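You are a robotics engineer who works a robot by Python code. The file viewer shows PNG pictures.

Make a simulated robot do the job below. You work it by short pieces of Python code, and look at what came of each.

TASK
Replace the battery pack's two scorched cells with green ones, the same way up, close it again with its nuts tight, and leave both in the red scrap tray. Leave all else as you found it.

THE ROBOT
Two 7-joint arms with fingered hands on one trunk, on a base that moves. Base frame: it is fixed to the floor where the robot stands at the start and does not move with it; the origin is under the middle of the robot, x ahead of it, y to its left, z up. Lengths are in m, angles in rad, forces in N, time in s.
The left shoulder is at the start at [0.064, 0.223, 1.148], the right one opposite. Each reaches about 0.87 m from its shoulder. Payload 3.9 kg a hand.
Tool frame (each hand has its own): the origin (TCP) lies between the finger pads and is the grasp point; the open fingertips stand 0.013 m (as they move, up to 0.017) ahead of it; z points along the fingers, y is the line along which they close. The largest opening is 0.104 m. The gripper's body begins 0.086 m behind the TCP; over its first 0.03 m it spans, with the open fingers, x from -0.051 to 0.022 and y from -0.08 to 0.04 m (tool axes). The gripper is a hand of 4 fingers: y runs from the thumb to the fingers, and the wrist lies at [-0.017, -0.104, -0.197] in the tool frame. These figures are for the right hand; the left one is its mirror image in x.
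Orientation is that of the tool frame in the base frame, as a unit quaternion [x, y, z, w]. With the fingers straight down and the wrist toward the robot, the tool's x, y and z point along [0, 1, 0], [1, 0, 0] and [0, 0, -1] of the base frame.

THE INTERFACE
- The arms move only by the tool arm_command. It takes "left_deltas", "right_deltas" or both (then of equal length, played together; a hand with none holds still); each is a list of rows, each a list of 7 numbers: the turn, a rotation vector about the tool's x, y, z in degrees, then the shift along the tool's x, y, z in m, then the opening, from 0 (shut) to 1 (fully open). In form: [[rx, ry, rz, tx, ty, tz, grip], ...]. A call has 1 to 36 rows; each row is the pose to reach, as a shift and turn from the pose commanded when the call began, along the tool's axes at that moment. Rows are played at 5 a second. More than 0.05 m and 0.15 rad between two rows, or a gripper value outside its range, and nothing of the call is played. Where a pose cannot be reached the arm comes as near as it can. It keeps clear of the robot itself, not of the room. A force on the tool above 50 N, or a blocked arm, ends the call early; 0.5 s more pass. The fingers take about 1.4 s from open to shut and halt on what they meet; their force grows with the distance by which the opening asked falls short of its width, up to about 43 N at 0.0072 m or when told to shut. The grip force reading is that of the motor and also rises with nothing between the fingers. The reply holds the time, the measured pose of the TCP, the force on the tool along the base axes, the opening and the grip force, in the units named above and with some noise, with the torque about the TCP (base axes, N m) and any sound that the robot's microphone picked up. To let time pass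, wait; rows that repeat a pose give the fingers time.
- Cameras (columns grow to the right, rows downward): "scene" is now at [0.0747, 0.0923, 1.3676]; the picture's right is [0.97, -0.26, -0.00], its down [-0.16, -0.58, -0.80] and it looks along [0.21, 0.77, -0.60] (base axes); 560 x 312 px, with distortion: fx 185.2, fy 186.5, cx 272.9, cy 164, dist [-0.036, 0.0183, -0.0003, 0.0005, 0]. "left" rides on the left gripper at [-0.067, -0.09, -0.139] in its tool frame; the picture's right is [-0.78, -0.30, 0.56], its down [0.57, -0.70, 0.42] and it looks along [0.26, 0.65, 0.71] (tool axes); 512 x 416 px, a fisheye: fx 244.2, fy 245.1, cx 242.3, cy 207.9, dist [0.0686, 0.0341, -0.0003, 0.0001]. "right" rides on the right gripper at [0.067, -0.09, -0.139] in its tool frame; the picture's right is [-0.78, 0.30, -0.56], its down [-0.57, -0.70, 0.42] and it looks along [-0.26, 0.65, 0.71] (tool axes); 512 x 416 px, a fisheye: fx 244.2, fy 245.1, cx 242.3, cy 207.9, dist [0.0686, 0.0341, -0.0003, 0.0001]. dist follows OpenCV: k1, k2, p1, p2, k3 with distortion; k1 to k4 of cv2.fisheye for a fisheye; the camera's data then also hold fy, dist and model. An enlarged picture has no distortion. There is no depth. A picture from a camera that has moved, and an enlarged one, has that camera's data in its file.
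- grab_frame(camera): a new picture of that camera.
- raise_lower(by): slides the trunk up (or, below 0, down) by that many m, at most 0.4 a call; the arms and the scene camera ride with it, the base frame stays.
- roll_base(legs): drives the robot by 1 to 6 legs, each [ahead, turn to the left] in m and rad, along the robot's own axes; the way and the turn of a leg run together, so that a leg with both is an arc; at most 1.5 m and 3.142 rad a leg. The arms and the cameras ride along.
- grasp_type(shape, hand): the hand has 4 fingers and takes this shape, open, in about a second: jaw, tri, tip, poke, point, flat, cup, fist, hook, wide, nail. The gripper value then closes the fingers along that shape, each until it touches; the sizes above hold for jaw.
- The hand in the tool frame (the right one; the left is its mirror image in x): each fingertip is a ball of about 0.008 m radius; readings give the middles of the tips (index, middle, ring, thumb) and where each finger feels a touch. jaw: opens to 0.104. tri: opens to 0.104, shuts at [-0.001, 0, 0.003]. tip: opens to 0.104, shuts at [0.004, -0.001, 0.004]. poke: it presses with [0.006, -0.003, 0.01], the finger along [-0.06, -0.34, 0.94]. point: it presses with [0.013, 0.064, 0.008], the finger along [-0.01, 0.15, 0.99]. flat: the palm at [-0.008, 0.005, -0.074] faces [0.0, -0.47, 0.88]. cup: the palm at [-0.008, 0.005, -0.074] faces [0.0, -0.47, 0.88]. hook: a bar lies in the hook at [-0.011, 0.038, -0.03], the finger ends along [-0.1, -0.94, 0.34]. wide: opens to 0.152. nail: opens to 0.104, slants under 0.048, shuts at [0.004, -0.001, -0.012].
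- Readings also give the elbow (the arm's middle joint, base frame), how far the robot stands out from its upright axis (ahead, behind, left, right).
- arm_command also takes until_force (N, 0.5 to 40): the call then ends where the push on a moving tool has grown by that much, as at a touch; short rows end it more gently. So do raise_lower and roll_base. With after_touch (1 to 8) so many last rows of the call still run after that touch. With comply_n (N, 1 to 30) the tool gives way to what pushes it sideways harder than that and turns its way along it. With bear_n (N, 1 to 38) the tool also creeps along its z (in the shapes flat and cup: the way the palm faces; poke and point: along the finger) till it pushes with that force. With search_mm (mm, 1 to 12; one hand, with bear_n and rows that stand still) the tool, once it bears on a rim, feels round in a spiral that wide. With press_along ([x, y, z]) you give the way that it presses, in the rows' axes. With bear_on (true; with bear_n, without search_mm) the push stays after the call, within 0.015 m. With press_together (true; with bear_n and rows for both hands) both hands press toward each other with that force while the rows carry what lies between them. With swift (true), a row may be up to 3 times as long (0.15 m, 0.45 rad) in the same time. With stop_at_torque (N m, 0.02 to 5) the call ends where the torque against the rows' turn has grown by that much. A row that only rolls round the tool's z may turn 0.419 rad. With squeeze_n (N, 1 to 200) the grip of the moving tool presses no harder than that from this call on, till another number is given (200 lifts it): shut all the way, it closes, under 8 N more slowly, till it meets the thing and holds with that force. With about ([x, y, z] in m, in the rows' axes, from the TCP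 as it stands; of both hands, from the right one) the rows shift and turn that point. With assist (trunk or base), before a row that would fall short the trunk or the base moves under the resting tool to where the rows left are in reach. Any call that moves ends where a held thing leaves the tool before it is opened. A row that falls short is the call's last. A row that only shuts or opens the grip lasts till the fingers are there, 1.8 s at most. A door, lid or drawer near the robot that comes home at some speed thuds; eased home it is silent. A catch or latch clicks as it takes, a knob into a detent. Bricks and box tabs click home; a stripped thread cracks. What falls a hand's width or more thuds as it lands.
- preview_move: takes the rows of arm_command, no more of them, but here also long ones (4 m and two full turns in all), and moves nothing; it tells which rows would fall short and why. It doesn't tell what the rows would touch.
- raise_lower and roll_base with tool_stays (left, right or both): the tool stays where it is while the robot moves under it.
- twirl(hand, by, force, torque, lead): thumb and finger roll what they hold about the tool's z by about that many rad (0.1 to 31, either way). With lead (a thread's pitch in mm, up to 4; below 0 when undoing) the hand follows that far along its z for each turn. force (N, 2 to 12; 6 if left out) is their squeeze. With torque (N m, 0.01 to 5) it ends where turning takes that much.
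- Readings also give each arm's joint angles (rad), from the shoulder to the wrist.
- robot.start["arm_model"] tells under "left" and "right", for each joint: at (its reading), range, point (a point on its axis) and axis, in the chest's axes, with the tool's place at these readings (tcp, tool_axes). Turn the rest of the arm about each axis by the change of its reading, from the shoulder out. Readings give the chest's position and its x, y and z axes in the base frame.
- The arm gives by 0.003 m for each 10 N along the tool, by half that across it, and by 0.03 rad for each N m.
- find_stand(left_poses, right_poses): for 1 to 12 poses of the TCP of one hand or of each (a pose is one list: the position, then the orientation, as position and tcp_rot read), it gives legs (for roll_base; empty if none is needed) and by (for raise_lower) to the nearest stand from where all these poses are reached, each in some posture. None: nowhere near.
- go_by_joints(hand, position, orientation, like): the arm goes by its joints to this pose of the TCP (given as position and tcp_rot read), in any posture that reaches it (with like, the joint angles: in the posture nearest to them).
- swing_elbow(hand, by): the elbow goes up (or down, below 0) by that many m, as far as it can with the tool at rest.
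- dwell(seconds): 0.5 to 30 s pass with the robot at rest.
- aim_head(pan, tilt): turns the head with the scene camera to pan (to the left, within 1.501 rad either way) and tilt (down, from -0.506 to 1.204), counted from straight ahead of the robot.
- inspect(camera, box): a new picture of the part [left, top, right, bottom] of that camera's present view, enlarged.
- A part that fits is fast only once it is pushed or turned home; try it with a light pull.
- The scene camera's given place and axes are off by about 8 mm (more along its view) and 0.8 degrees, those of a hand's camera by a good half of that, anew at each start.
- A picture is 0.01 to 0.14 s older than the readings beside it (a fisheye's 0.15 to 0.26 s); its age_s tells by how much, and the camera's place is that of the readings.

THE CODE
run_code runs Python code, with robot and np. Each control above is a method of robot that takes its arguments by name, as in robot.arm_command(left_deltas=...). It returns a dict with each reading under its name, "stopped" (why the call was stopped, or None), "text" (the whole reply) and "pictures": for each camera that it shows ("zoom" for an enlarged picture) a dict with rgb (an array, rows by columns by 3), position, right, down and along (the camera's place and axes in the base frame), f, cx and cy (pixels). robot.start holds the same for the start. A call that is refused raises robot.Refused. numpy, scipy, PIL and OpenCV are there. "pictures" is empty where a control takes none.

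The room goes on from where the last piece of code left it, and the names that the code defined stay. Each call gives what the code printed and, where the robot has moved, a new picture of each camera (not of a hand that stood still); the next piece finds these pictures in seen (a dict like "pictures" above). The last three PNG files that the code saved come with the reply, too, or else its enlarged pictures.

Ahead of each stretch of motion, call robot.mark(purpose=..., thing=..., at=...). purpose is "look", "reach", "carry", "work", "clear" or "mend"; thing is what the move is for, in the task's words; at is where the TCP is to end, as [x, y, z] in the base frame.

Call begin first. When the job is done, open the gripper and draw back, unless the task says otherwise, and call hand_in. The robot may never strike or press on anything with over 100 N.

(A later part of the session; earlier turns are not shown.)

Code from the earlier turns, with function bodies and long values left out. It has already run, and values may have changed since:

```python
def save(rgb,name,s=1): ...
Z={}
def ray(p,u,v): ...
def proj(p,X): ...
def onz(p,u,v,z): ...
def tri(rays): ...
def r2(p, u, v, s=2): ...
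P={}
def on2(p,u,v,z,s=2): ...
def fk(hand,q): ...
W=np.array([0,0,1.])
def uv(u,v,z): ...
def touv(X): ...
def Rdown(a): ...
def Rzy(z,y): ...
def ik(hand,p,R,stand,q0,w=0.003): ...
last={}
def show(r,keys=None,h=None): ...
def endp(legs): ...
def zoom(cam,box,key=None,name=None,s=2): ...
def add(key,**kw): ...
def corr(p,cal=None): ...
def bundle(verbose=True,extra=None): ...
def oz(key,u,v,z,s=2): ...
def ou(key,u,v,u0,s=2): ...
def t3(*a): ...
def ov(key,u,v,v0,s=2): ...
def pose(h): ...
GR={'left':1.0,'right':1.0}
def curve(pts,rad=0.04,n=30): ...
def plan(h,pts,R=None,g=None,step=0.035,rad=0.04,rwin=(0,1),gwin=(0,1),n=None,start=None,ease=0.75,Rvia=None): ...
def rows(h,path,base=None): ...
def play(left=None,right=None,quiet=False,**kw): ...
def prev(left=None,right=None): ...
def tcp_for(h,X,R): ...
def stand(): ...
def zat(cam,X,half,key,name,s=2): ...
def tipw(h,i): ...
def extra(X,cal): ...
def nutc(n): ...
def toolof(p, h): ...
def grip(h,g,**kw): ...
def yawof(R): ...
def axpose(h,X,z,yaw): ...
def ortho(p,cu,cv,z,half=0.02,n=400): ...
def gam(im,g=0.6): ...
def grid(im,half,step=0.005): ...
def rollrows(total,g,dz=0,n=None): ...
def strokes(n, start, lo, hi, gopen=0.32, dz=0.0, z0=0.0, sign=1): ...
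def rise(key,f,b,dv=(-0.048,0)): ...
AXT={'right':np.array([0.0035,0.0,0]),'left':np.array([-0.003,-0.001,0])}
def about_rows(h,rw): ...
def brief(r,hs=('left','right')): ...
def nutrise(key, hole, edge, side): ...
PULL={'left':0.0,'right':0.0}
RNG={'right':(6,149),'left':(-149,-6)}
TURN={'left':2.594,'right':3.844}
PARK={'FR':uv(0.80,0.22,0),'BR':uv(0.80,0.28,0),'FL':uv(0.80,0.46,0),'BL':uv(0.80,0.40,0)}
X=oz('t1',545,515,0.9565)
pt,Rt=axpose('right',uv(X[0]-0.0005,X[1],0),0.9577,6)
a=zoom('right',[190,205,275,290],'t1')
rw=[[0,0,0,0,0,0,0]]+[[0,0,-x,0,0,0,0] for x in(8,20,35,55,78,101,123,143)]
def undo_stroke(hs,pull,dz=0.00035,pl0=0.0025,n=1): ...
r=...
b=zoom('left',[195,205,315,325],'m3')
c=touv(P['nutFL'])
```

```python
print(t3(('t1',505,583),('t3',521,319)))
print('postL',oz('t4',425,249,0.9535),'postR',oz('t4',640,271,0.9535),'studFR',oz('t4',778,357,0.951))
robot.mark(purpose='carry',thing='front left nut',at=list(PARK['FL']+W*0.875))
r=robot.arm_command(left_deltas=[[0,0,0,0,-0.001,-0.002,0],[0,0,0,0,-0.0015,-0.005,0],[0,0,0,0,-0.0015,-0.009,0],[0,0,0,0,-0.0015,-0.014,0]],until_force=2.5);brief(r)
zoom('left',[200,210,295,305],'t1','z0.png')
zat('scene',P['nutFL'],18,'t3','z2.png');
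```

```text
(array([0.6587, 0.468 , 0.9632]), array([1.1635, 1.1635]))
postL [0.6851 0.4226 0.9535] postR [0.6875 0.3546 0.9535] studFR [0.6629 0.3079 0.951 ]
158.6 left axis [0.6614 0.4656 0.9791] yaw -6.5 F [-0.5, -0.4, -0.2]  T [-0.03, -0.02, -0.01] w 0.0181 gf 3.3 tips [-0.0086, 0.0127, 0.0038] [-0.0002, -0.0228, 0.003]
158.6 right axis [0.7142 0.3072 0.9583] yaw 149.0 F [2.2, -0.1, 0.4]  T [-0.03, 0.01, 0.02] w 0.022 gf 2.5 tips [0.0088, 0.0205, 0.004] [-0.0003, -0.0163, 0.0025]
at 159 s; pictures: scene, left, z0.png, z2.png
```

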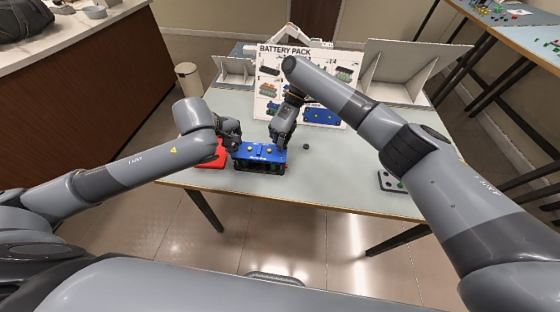

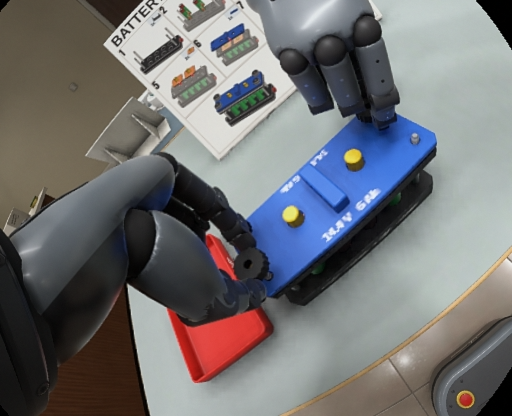

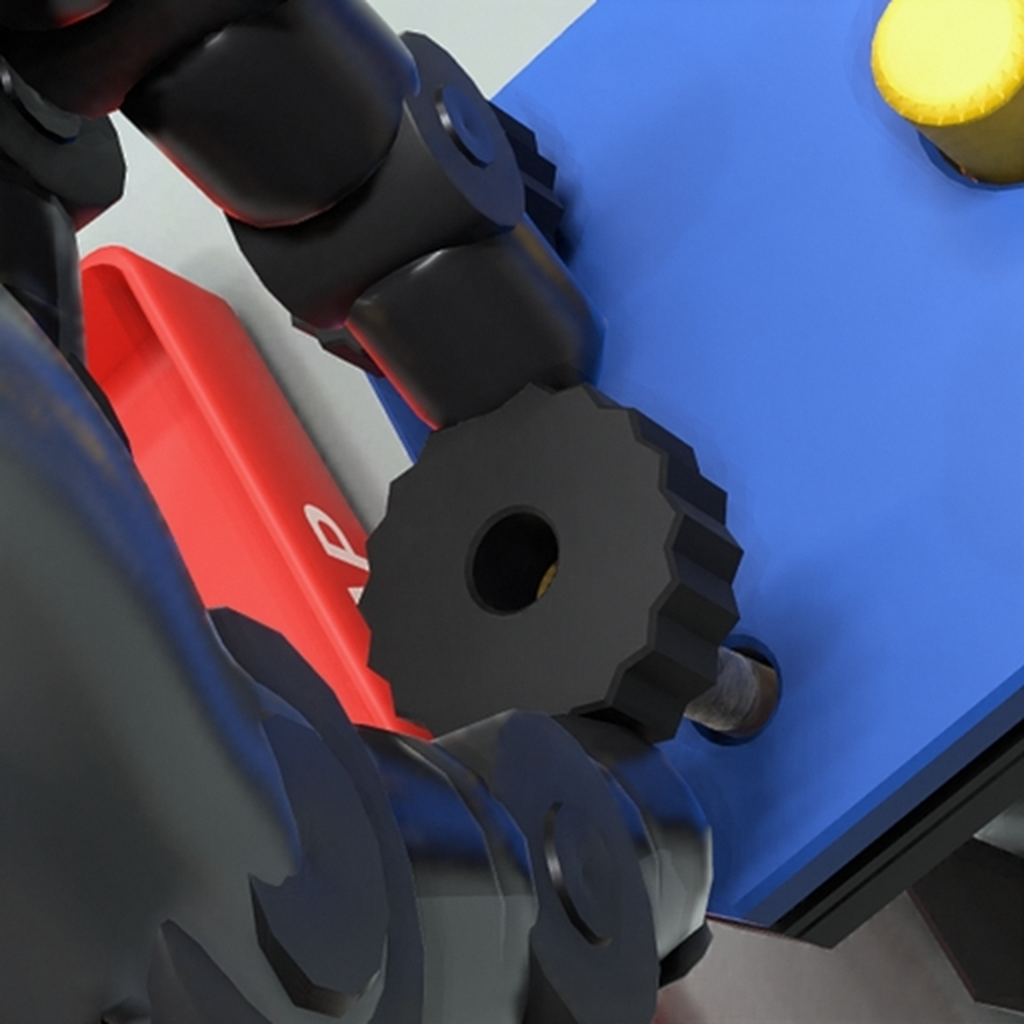

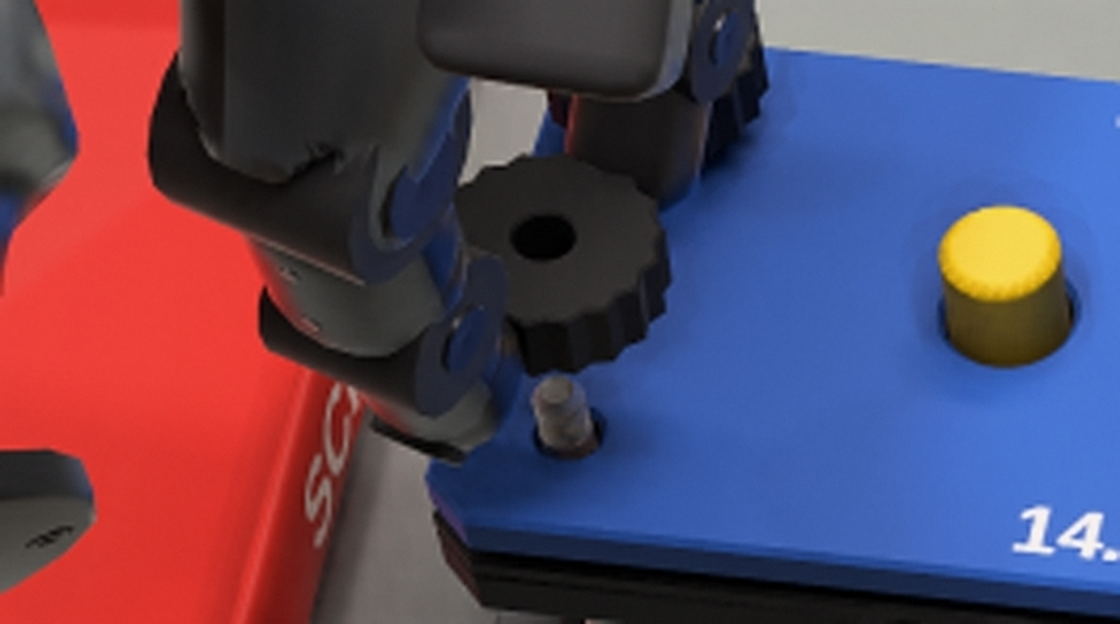

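```python
GR['left']=0.0
p0,R0=pose('left')
pt,Rt=axpose('left',PARK['FL'],0.882,-90)
pa=plan('left',[p0+W*0.02,pt+W*0.115,pt],Rt,0.0,rwin=(0.05,0.7),step=0.03,rad=0.035)
r=play(left=pa,quiet=True);brief(r,['left'])
r=robot.arm_command(left_deltas=[[0,0,0,0,0,0.004*i,0] for i in range(1,5)],until_force=2.0);brief(r,['left']);print(r.get('left_touch'))
zoom('left',[200,210,295,305],'t1','z0.png')
zat('scene',PARK['FL']+W*0.87,22,'t4','z1.png');
```

```text
left uvz [0.8031 0.4602 0.883 ] err mm [-0.3789  1.2343  1.    ] rot err deg [0.     0.     0.6999] stopped None
163.6 left axis [0.8001 0.4612 0.883 ] yaw -89.3 F [-0.1, -0.2, 0.3]  T [0.0, 0.0, 0.0] w 0.0206 gf 2.7 tips [-0.0086, 0.0127, 0.0038] [0.0009, -0.0232, 0.0023]
165.0 left axis [0.7996 0.4603 0.8733] yaw -89.3 F [-0.5, -0.7, 0.1]  T [0.0, -0.03, 0.01] w 0.0211 gf 3.9 tips [-0.0086, 0.0127, 0.0038] [0.0009, -0.0232, 0.0023]
STOPPED stopped in row 4 (left hand): the force on the tool changed by as much as was asked; the commanded pose now lies on the row's line, as far along as the tool got
[[-0.0063, 0.0069, 0.0045], None, None, [-0.0011, -0.0153, 0.0031]]
at 165 s; pictures: scene, left, z0.png, z1.png
```

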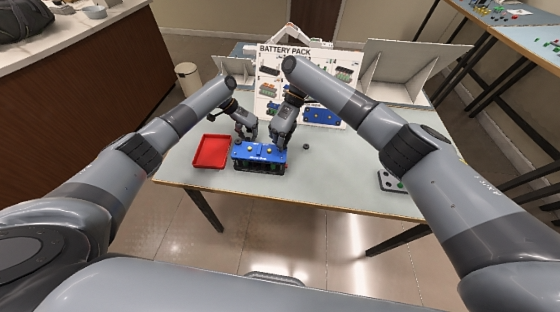

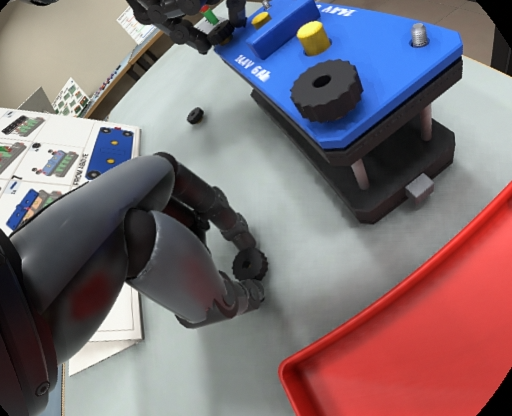

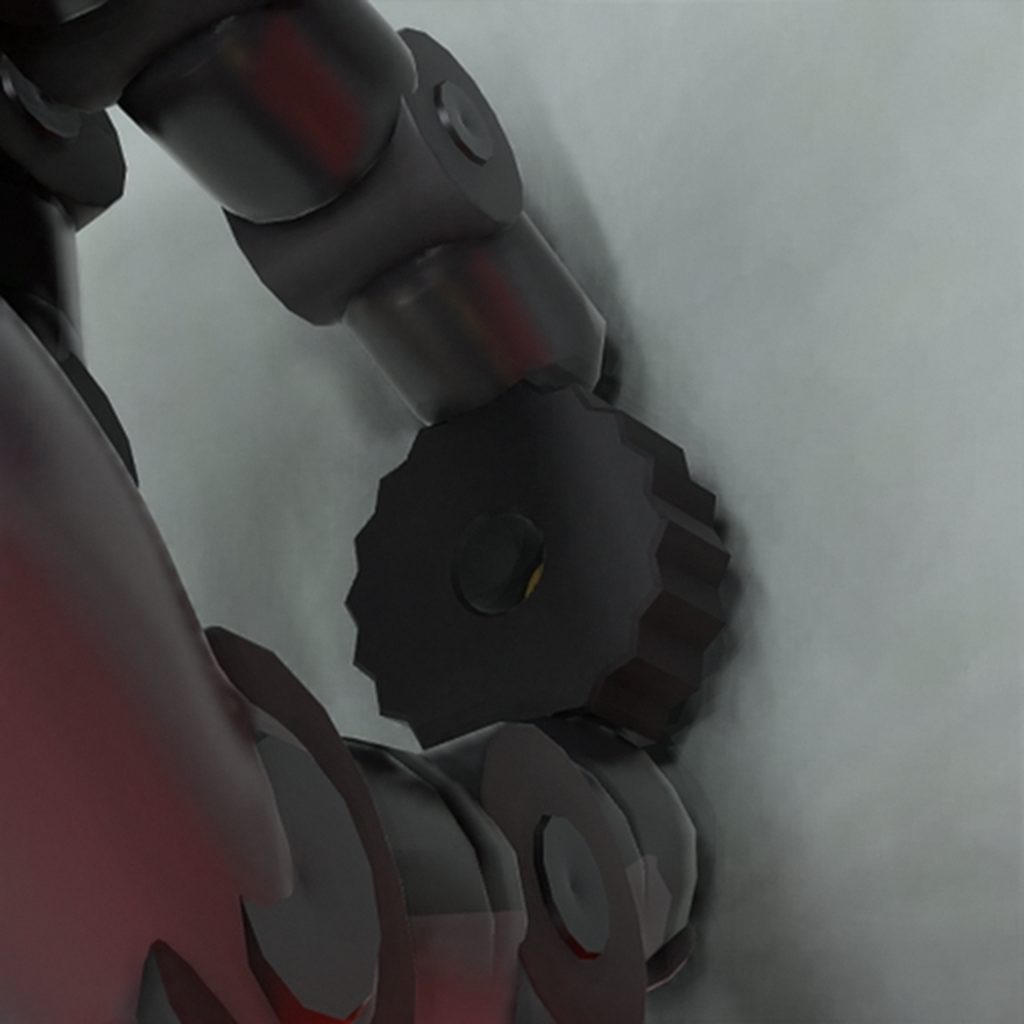

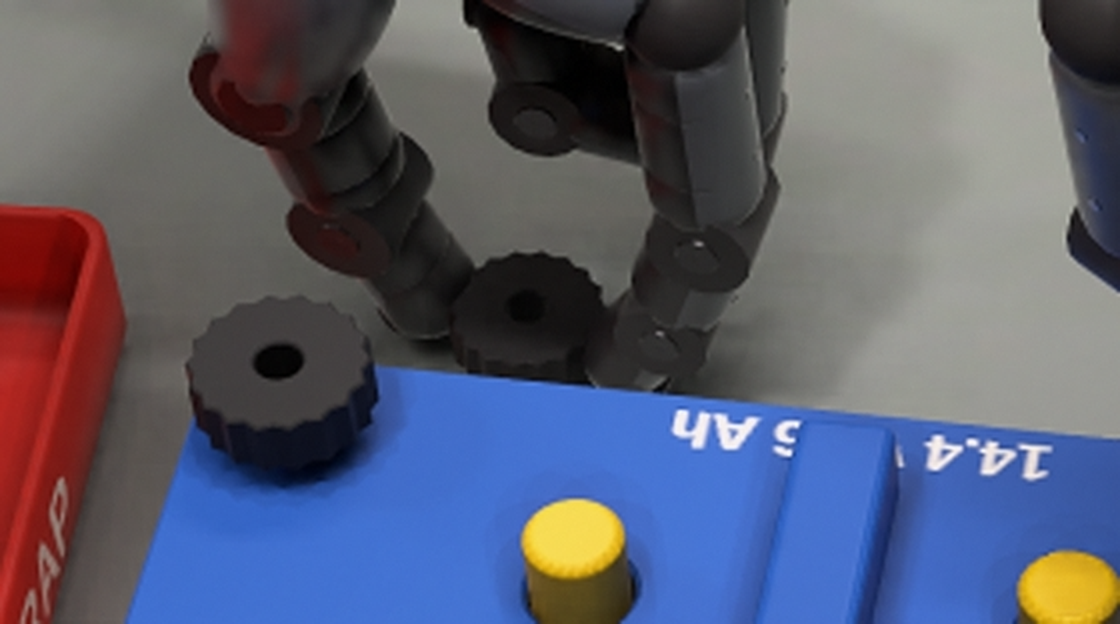

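```python
print('BL scene',oz('t4',279,361,0.9565),'postL',oz('t4',573,538,0.9535))
p0,R0=pose('left');PARK['FL']=p0+R0@np.array([-0.0035,-0.0045,0])
X=oz('t4',279,361,0.9565);P['nutBL']=uv(X[0],X[1],0.9565)
pt,Rt=axpose('left',P['nutBL'],0.975,-149)
robot.mark(purpose='reach',thing='back left nut',at=list(pt-W*0.017))
r=robot.arm_command(left_deltas=[[0,0,0,0,-0.001,-0.0005,0.38]]);brief(r,['left']);GR['left']=0.38
p0,R0=pose('left')
pa=plan('left',[p0+W*0.125,pt+W*0.03,pt],Rt,0.32,rwin=(0.3,0.95),gwin=(0.3,0.8),rad=0.045)
prev(left=pa)
r=play(left=pa,quiet=True);brief(r)
a=zoom('left',[200,190,320,310],'t1','z0.png')
zoom('scene',[215,125,309,182],'t4','z1.png')
print(np.round(proj(corr(Z['t1']),P['nutBL'])*2+.5))
```

```text
BL scene [0.7063 0.4688 0.9565] postL [0.684  0.4222 0.9535]
165.7 left axis [0.7991 0.464  0.8722] yaw -89.3 F [-0.8, 0.0, 0.4]  T [-0.02, 0.01, 0.01] w 0.0218 gf 0.1 tips [-0.0075, 0.0141, 0.0034] [0.0016, -0.0236, 0.0029]
17 every row is in reach
left fingertips at the last pose, as now bent (base frame): [[0.601, 0.574, 0.972], [0.628, 0.572, 1.028], [0.642, 0.559, 1.036], [0.638, 0.594, 0.973]]
left uvz [0.7083 0.4642 0.9763] err mm [ 1.0509 -1.078   1.3   ] rot err deg [ 0.0297 -0.1592 -0.2452] stopped None
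169.8 left axis [0.7076 0.4673 0.9763] yaw -149.2 F [-0.1, -0.1, 0.8]  T [0.01, -0.01, -0.02] w 0.0335 gf 0.1 tips [-0.0092, 0.0243, 0.0044] [-0.0004, -0.0249, 0.003]
169.8 right axis [0.7125 0.3094 0.9592] yaw 148.8 F [1.1, 0.2, 0.6]  T [-0.03, 0.02, -0.01] w 0.0218 gf 3.2 tips [0.0088, 0.0205, 0.004] [-0.0001, -0.015, 0.0035]
[497. 632.]
at 170 s; pictures: scene, left, z0.png, z1.png
```

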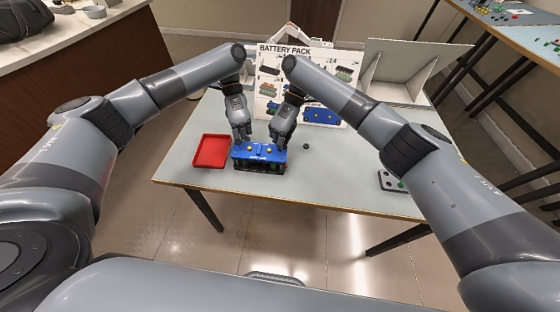

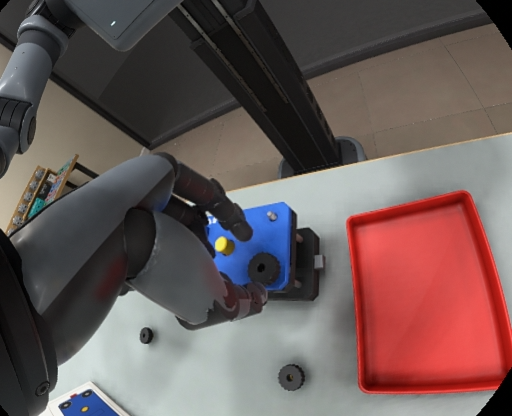

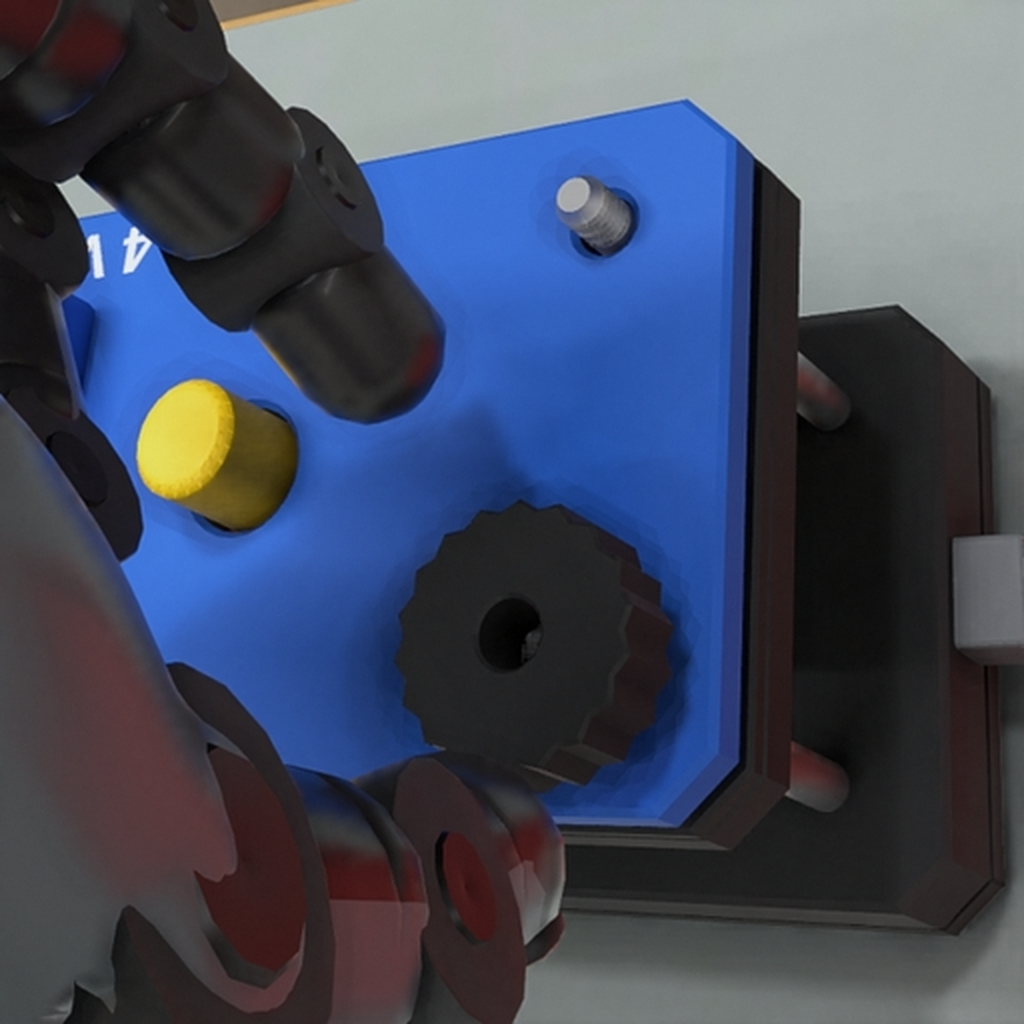

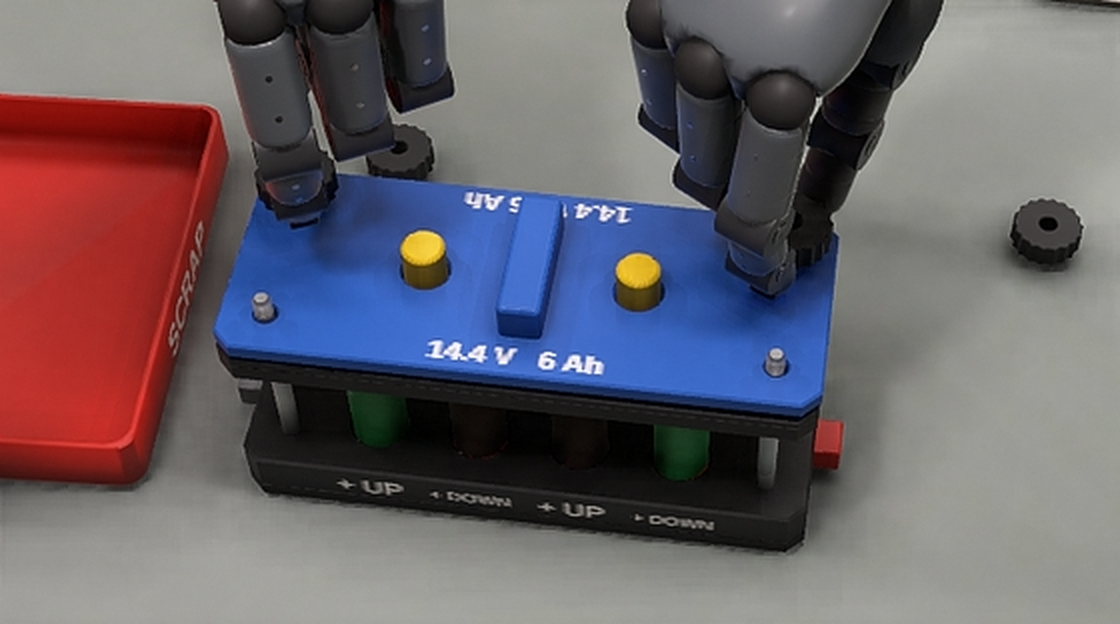

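```python
X=oz('t1',509,635,0.9565);print(X,touv(toolof(Z['t1'],'left')[0]+pose('left')[1]@AXT['left']))
pt,Rt=axpose('left',uv(X[0],X[1],0),0.9580,-149)
robot.mark(purpose='work',thing='back left nut',at=list(pt))
pa=plan('left',[pt],Rt,0.32,n=3)
rl=rows('left',pa)
rr=[[0,0,0,0,0.0015*i/3,0,0] for i in(1,2,3)]
r=robot.arm_command(left_deltas=rl,right_deltas=rr);brief(r)
rw=[[0,0,0,0,0,0,0]]+[[0,0,-x,0,0,0,0] for x in(8,20,35,55,78,101,123,143)]
r=robot.arm_command(left_deltas=about_rows('left',rw),squeeze_n=6,stop_at_torque=0.4);brief(r);GR['left']=0
TURN['left']=0.35;PULL['left']=0
b=zoom('left',[200,210,295,305],'t2','z0.png')
zoom('scene',[215,125,309,182],'t4','z1.png');
```

```text
[0.7066 0.4702 0.9565] [0.7049 0.4688 0.9747]
170.8 left axis [0.7059 0.469  0.9576] yaw -149.2 F [-0.5, -0.2, 0.5]  T [-0.01, 0.01, 0.01] w 0.0335 gf 0.1 tips [-0.0092, 0.0243, 0.0044] [-0.0004, -0.0249, 0.003]
170.8 right axis [0.7118 0.3066 0.9585] yaw 148.8 F [3.3, 0.1, 0.9]  T [-0.02, 0.0, 0.0] w 0.0217 gf 2.6 tips [0.0088, 0.0205, 0.004] [0.0, -0.0152, 0.0031]
173.6 left axis [0.7063 0.4692 0.9589] yaw -5.9 F [2.2, 0.0, -0.6]  T [-0.01, -0.03, -0.01] w 0.0192 gf 6.0 tips [-0.008, 0.0152, 0.0036] [0.001, -0.0203, 0.0018]
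173.6 right axis [0.7121 0.3073 0.9592] yaw 148.8 F [2.2, -1.1, -0.1]  T [-0.01, -0.03, -0.04] w 0.0222 gf 3.9 tips [0.0088, 0.0205, 0.004] [0.0, -0.0152, 0.0031]
at 174 s; pictures: scene, left, z0.png, z1.png
```

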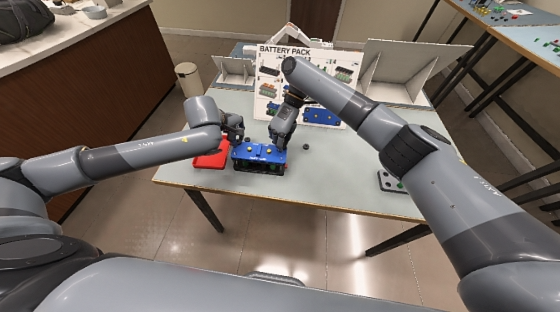

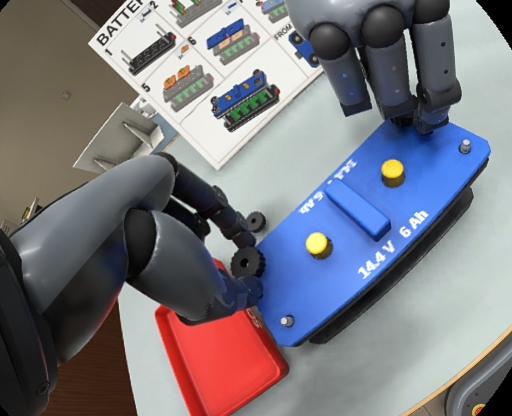

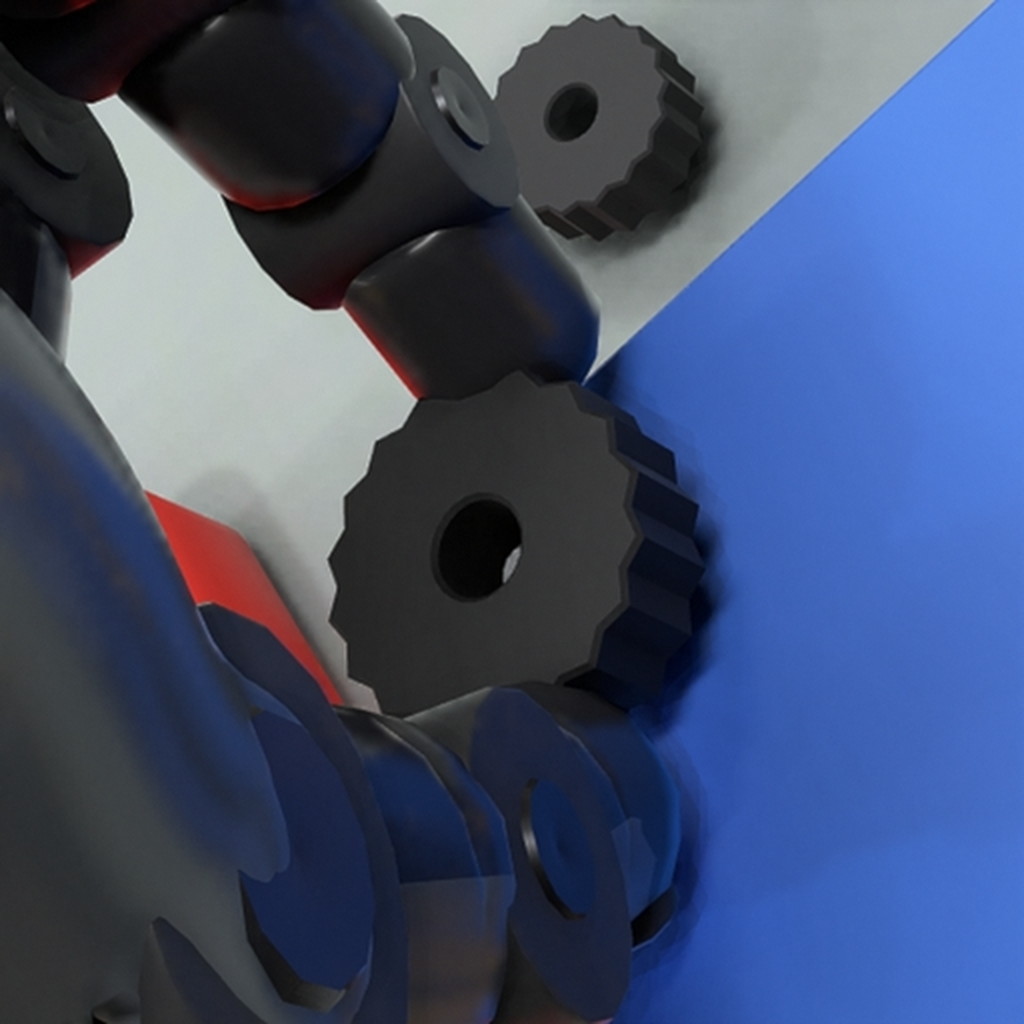

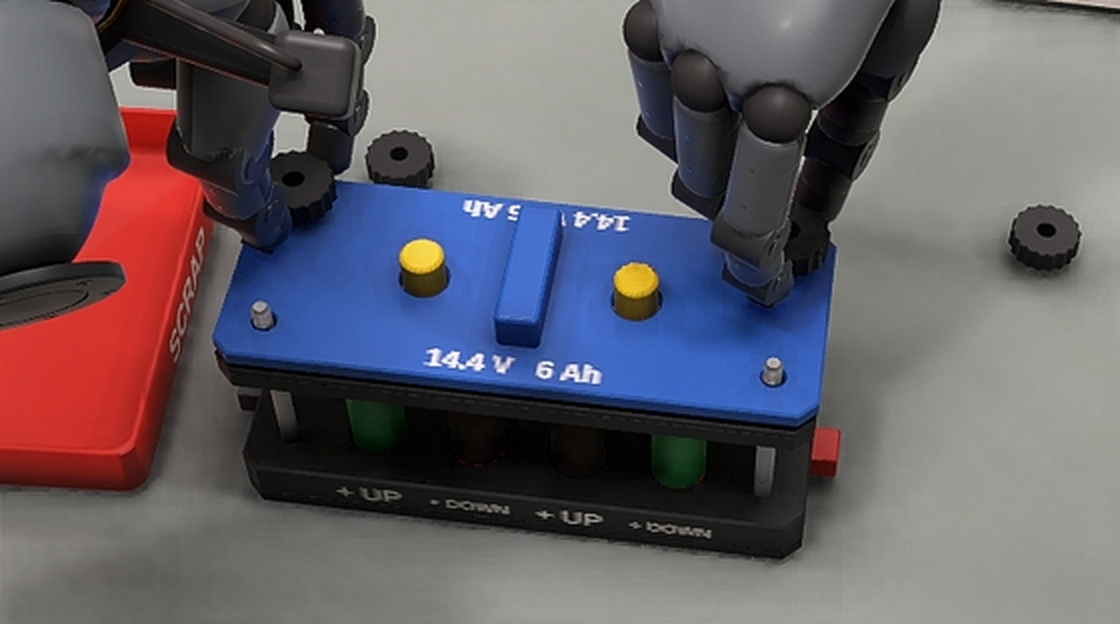

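```python
robot.mark(purpose='work',thing='back nuts',at=last['right_position'])
for i in range(2):
    r=undo_stroke(['left','right'],[],n=2)
    if r['stopped']: break
a=zoom('right',[190,205,275,290],'m2');b=zoom('left',[205,215,290,300],'m3')
save(np.hstack([gam(b['rgb']),gam(a['rgb'])]),'z0.png',1.4)
zoom('scene',[215,125,309,182],'t4','z1.png');
```

```text
184.8 left axis [0.705  0.47   0.9597] yaw -6.3 F [-0.8, 1.3, 0.8]  T [0.03, 0.01, -0.02] w 0.0192 gf 3.5 tips [-0.0075, 0.0151, 0.0043] [0.001, -0.0191, 0.0028]
184.8 right axis [0.711  0.3103 0.9598] yaw 148.7 F [-0.2, 2.8, 0.2]  T [0.0, 0.01, -0.02] w 0.0214 gf 4.1 tips [0.008, 0.0186, 0.0037] [-0.0011, -0.0181, 0.0025]
{'left': 1.1444444444444444, 'right': 2.336111111111111}
195.5 left axis [0.7051 0.4696 0.9592] yaw -6.0 F [0.1, 2.0, 0.6]  T [0.02, -0.01, 0.0] w 0.0225 gf 4.0 tips [-0.0075, 0.0151, 0.0043] [-0.0001, -0.0192, 0.0018]
195.5 right axis [0.7104 0.31   0.9609] yaw 149.0 F [-1.5, 3.8, -0.3]  T [0.0, 0.04, -0.04] w 0.0235 gf 3.9 tips [0.008, 0.0186, 0.0037] [0.0005, -0.0181, 0.0016]
{'left': 1.9388888888888887, 'right': 3.130555555555555}
at 195 s; pictures: scene, left, z0.png, z1.png
```

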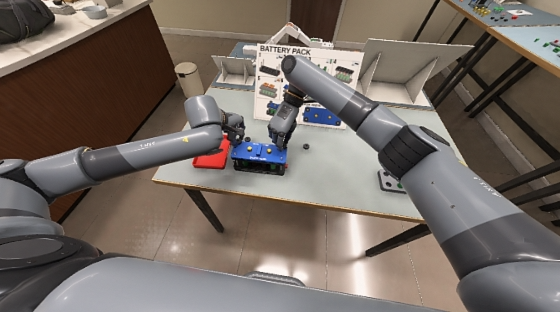

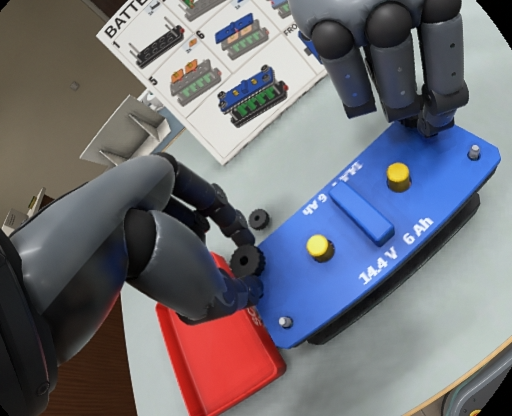

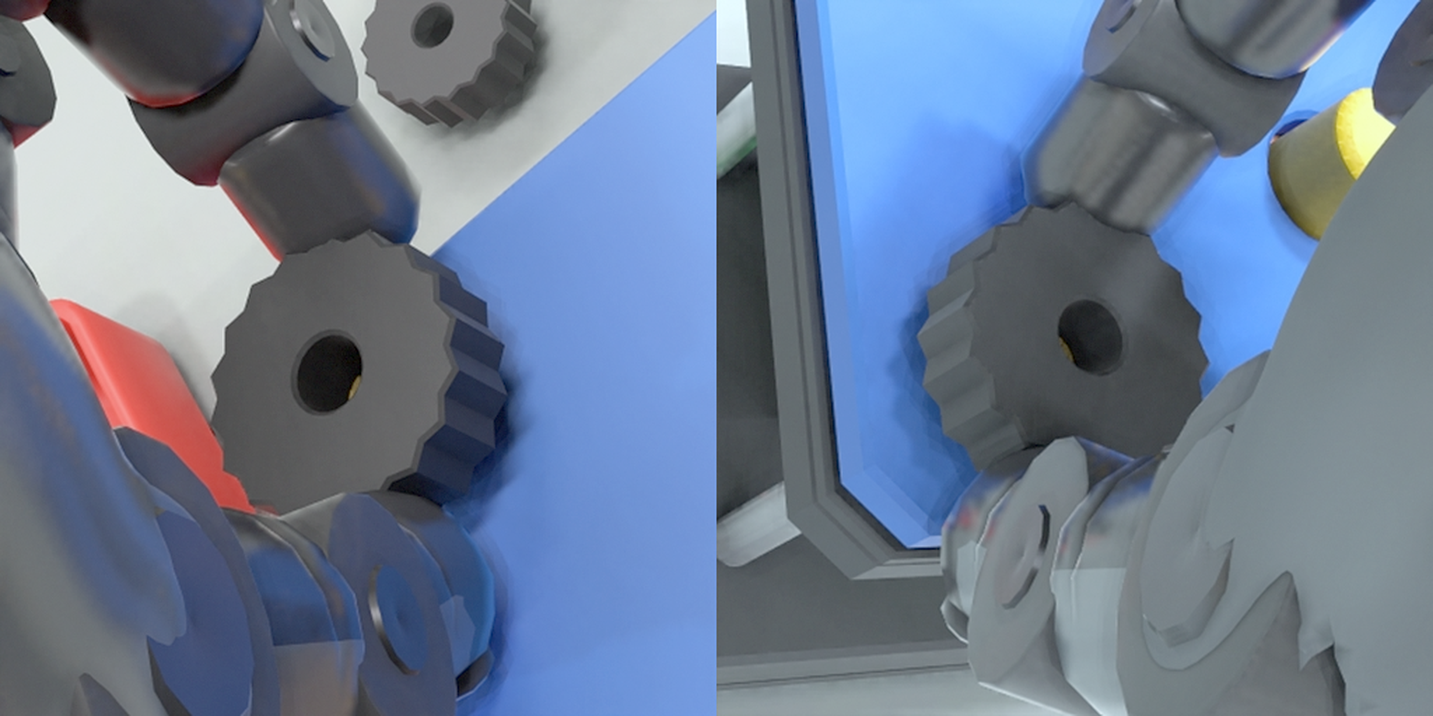

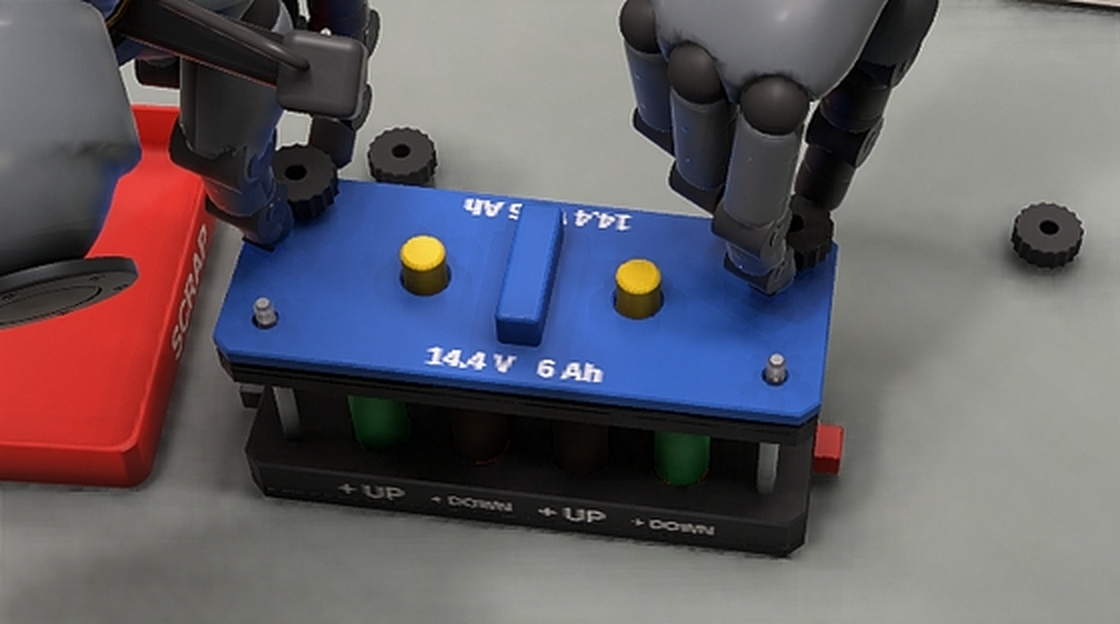

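```python
r=undo_stroke(['left','right'],[],n=2)
r=undo_stroke(['left','right'],['right'],n=2)
for i in range(3):
    if r['stopped'] or r['right_mean force'][2]>-1.2: break
    r=undo_stroke(['left','right'],['right'])
a=zoom('right',[190,205,275,290],'m2');b=zoom('left',[205,215,290,300],'m3')
save(np.hstack([gam(b['rgb']),gam(a['rgb'])]),'z0.png',1.4)
zoom('scene',[215,125,309,182],'t4','z1.png');
```

```text
206.0 left axis [0.705  0.4696 0.9599] yaw -6.1 F [-0.5, 3.0, 0.4]  T [0.03, 0.01, -0.03] w 0.0195 gf 3.8 tips [-0.0075, 0.0151, 0.0043] [0.0015, -0.019, 0.0032]
206.0 right axis [0.7119 0.3105 0.9618] yaw 149.0 F [-0.2, 1.9, -1.0]  T [0.0, -0.03, -0.03] w 0.0224 gf 4.2 tips [0.0084, 0.0171, 0.004] [-0.0002, -0.0188, 0.0029]
{'left': 2.733333333333333, 'right': 3.9249999999999994}
216.7 left axis [0.7065 0.4689 0.96  ] yaw -6.1 F [-1.8, 0.0, 1.1] [-0.83, -0.17, 0.42] T [-0.01, -0.02, 0.01] w 0.0198 gf 4.1 tips [-0.0075, 0.0151, 0.0043] [0.0015, -0.019, 0.0032]
216.7 right axis [0.7115 0.3095 0.9641] yaw 149.0 F [-1.5, 2.5, -2.3] [-1.78, 2.7, -2.52] T [0.06, 0.03, -0.01] w 0.0185 gf 4.2 tips [0.0083, 0.018, 0.0049] [0.0002, -0.018, 0.0031]
{'left': 3.5277777777777772, 'right': 4.719444444444444}
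222.6 left axis [0.7067 0.4687 0.9599] yaw -6.1 F [-0.4, -0.1, 1.0] [-1.4, -0.33, 0.11] T [-0.03, 0.01, -0.02] w 0.0204 gf 4.3 tips [-0.0075, 0.0151, 0.0043] [0.001, -0.0197, 0.0031]
222.6 right axis [0.7115 0.3098 0.9641] yaw 148.8 F [-2.2, 1.4, -3.0] [-1.38, 1.39, -2.62] T [0.03, -0.06, -0.04] w 0.0221 gf 4.3 tips [0.0083, 0.0179, 0.0044] [0.0003, -0.0184, 0.0016]
{'left': 3.9249999999999994, 'right': 5.116666666666666}
228.2 left axis [0.7065 0.4686 0.9601] yaw -6.1 F [-1.7, 0.9, 0.4] [-1.04, 0.18, -0.2] T [0.02, -0.02, -0.03] w 0.0195 gf 3.9 tips [-0.0075, 0.0151, 0.0043] [0.001, -0.0191, 0.0036]
228.2 right axis [0.7115 0.3078 0.9649] yaw 148.7 F [-2.5, 1.2, -1.9] [-2.18, 1.17, -2.14] T [0.01, -0.07, -0.02] w 0.0222 gf 4.5 tips [0.0088, 0.0169, 0.0047] [-0.0005, -0.0189, 0.0025]
{'left': 4.322222222222222, 'right': 5.513888888888888}
234.3 left axis [0.707  0.4694 0.9609] yaw -5.9 F [-0.4, 0.8, 0.4] [-0.8, 0.85, 0.61] T [-0.02, -0.04, -0.02] w 0.0185 gf 4.5 tips [-0.008, 0.0153, 0.0045] [0.0017, -0.0198, 0.0032]
234.3 right axis [0.7124 0.3078 0.9664] yaw 148.8 F [0.3, 0.6, -0.1] [-0.65, 0.1, 0.05] T [0.02, -0.03, 0.01] w 0.02 gf 2.9 tips [0.0088, 0.0169, 0.0047] [-0.0004, -0.0199, 0.0031]
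{'left': 4.719444444444444, 'right': 5.9111111111111105}
at 234 s; pictures: scene, right, left, z0.png, z1.png
```

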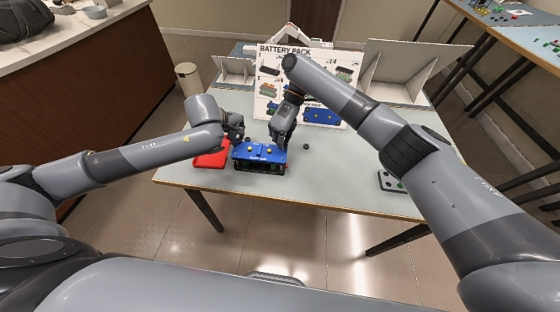

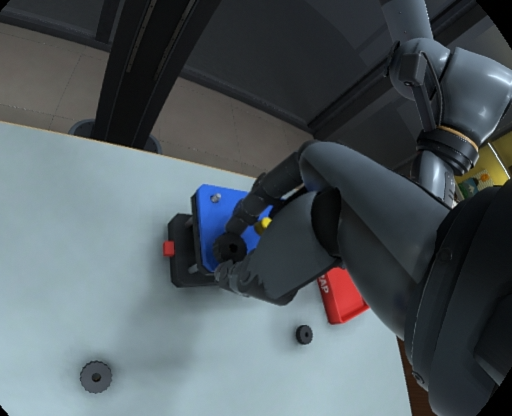

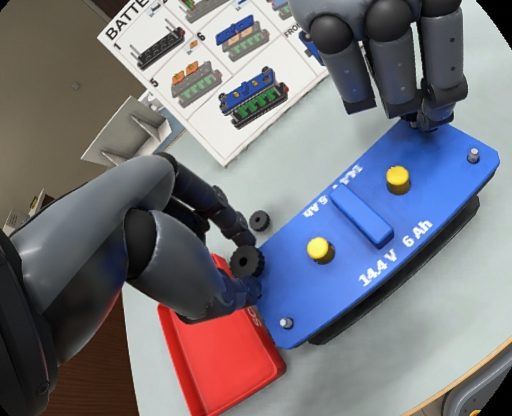

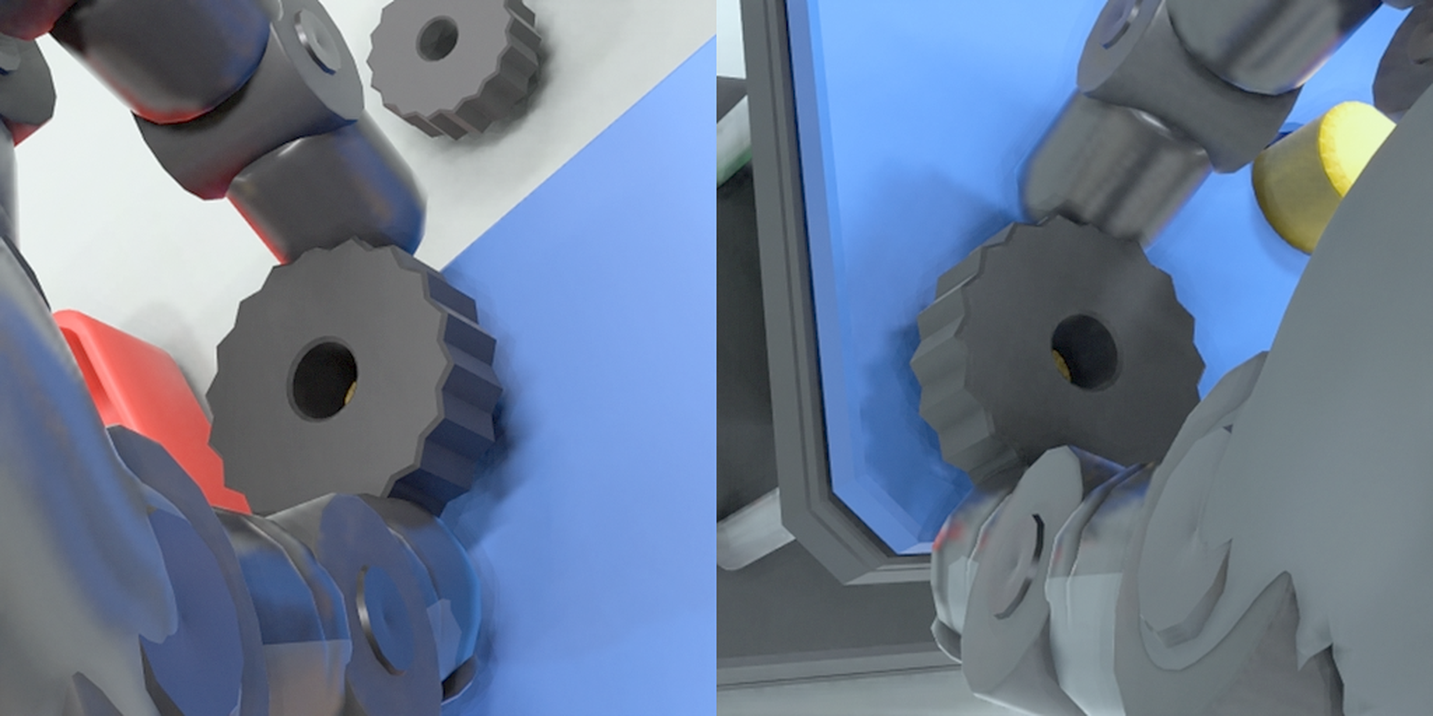

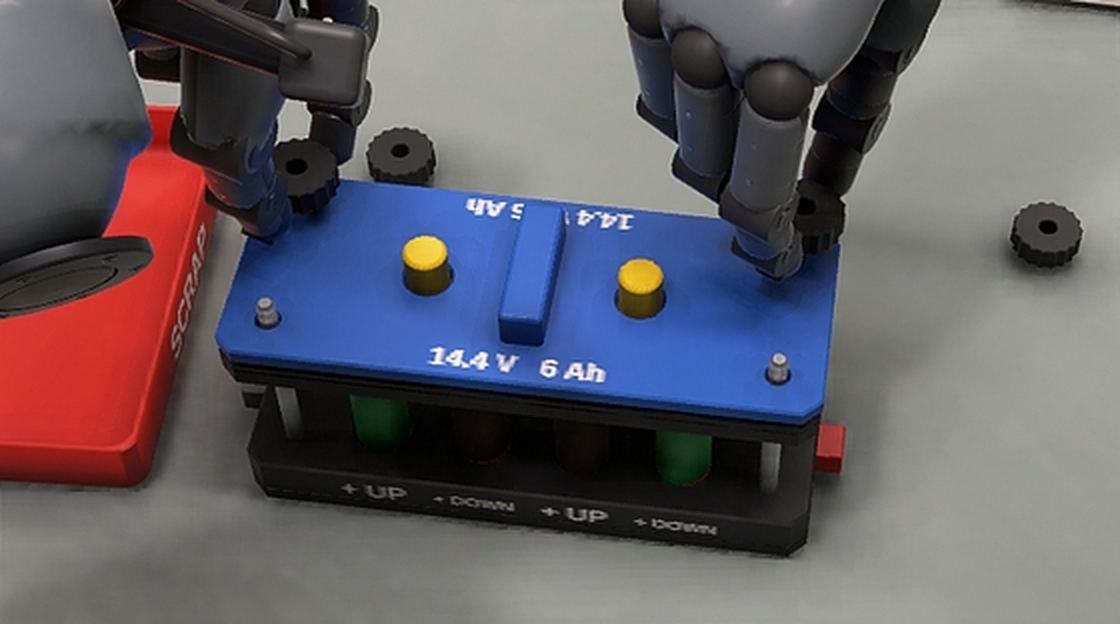

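```python
def park_nut(h,name,yaw):
    GR[h]=0.0;PULL[h]=0
    p0,R0=pose(h)
    pt,Rt=axpose(h,PARK[name],0.883,yaw)
    robot.mark(purpose='carry',thing='nut',at=list(pt-W*0.009))
    pa=plan(h,[p0+W*0.03,np.r_[pt[:2],p0[2]+0.025],pt],Rt,0.0,rwin=(0.1,0.7),step=0.03,rad=0.025)
    r=play(**{h:pa},quiet=True);brief(r,[h])
    r=robot.arm_command(**{h+'_deltas':[[0,0,0,0,0,0.004*i,0] for i in range(1,5)]},until_force=2.0);brief(r,[h]);print(r.get(h+'_touch'))
    p0,R0=pose(h);t=np.array(last[h+'_fingertips']);PARK[name]=p0+R0@np.r_[AXT[h][0],(t[0,1]+t[3,1])/2,0]
park_nut('right','BR',90)
zoom('right',[190,205,275,290],'t1','z0.png');
```

```text
right uvz [0.804  0.2808 0.8809] err mm [ 0.5291 -0.1683 -2.1   ] rot err deg [-0.1044  0.1241 -0.2133] stopped None
238.3 right axis [0.8005 0.2808 0.8809] yaw 89.8 F [1.0, 0.0, -0.4]  T [0.04, -0.01, -0.02] w 0.0209 gf 2.9 tips [0.0088, 0.0169, 0.0047] [-0.0004, -0.0199, 0.0031]
239.6 right axis [0.8005 0.2818 0.873 ] yaw 89.8 F [-0.6, 0.3, 1.0]  T [-0.05, -0.02, 0.01] w 0.0223 gf 3.2 tips [0.0088, 0.0169, 0.0047] [-0.0011, -0.0194, 0.0031]
STOPPED stopped in row 4 (right hand): the force on the tool changed by as much as was asked; the commanded pose now lies on the row's line, as far along as the tool got
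[[0.0074, 0.0114, 0.0039], None, None, [0.0014, -0.0133, 0.0028]]
at 240 s; pictures: scene, right, z0.png
```

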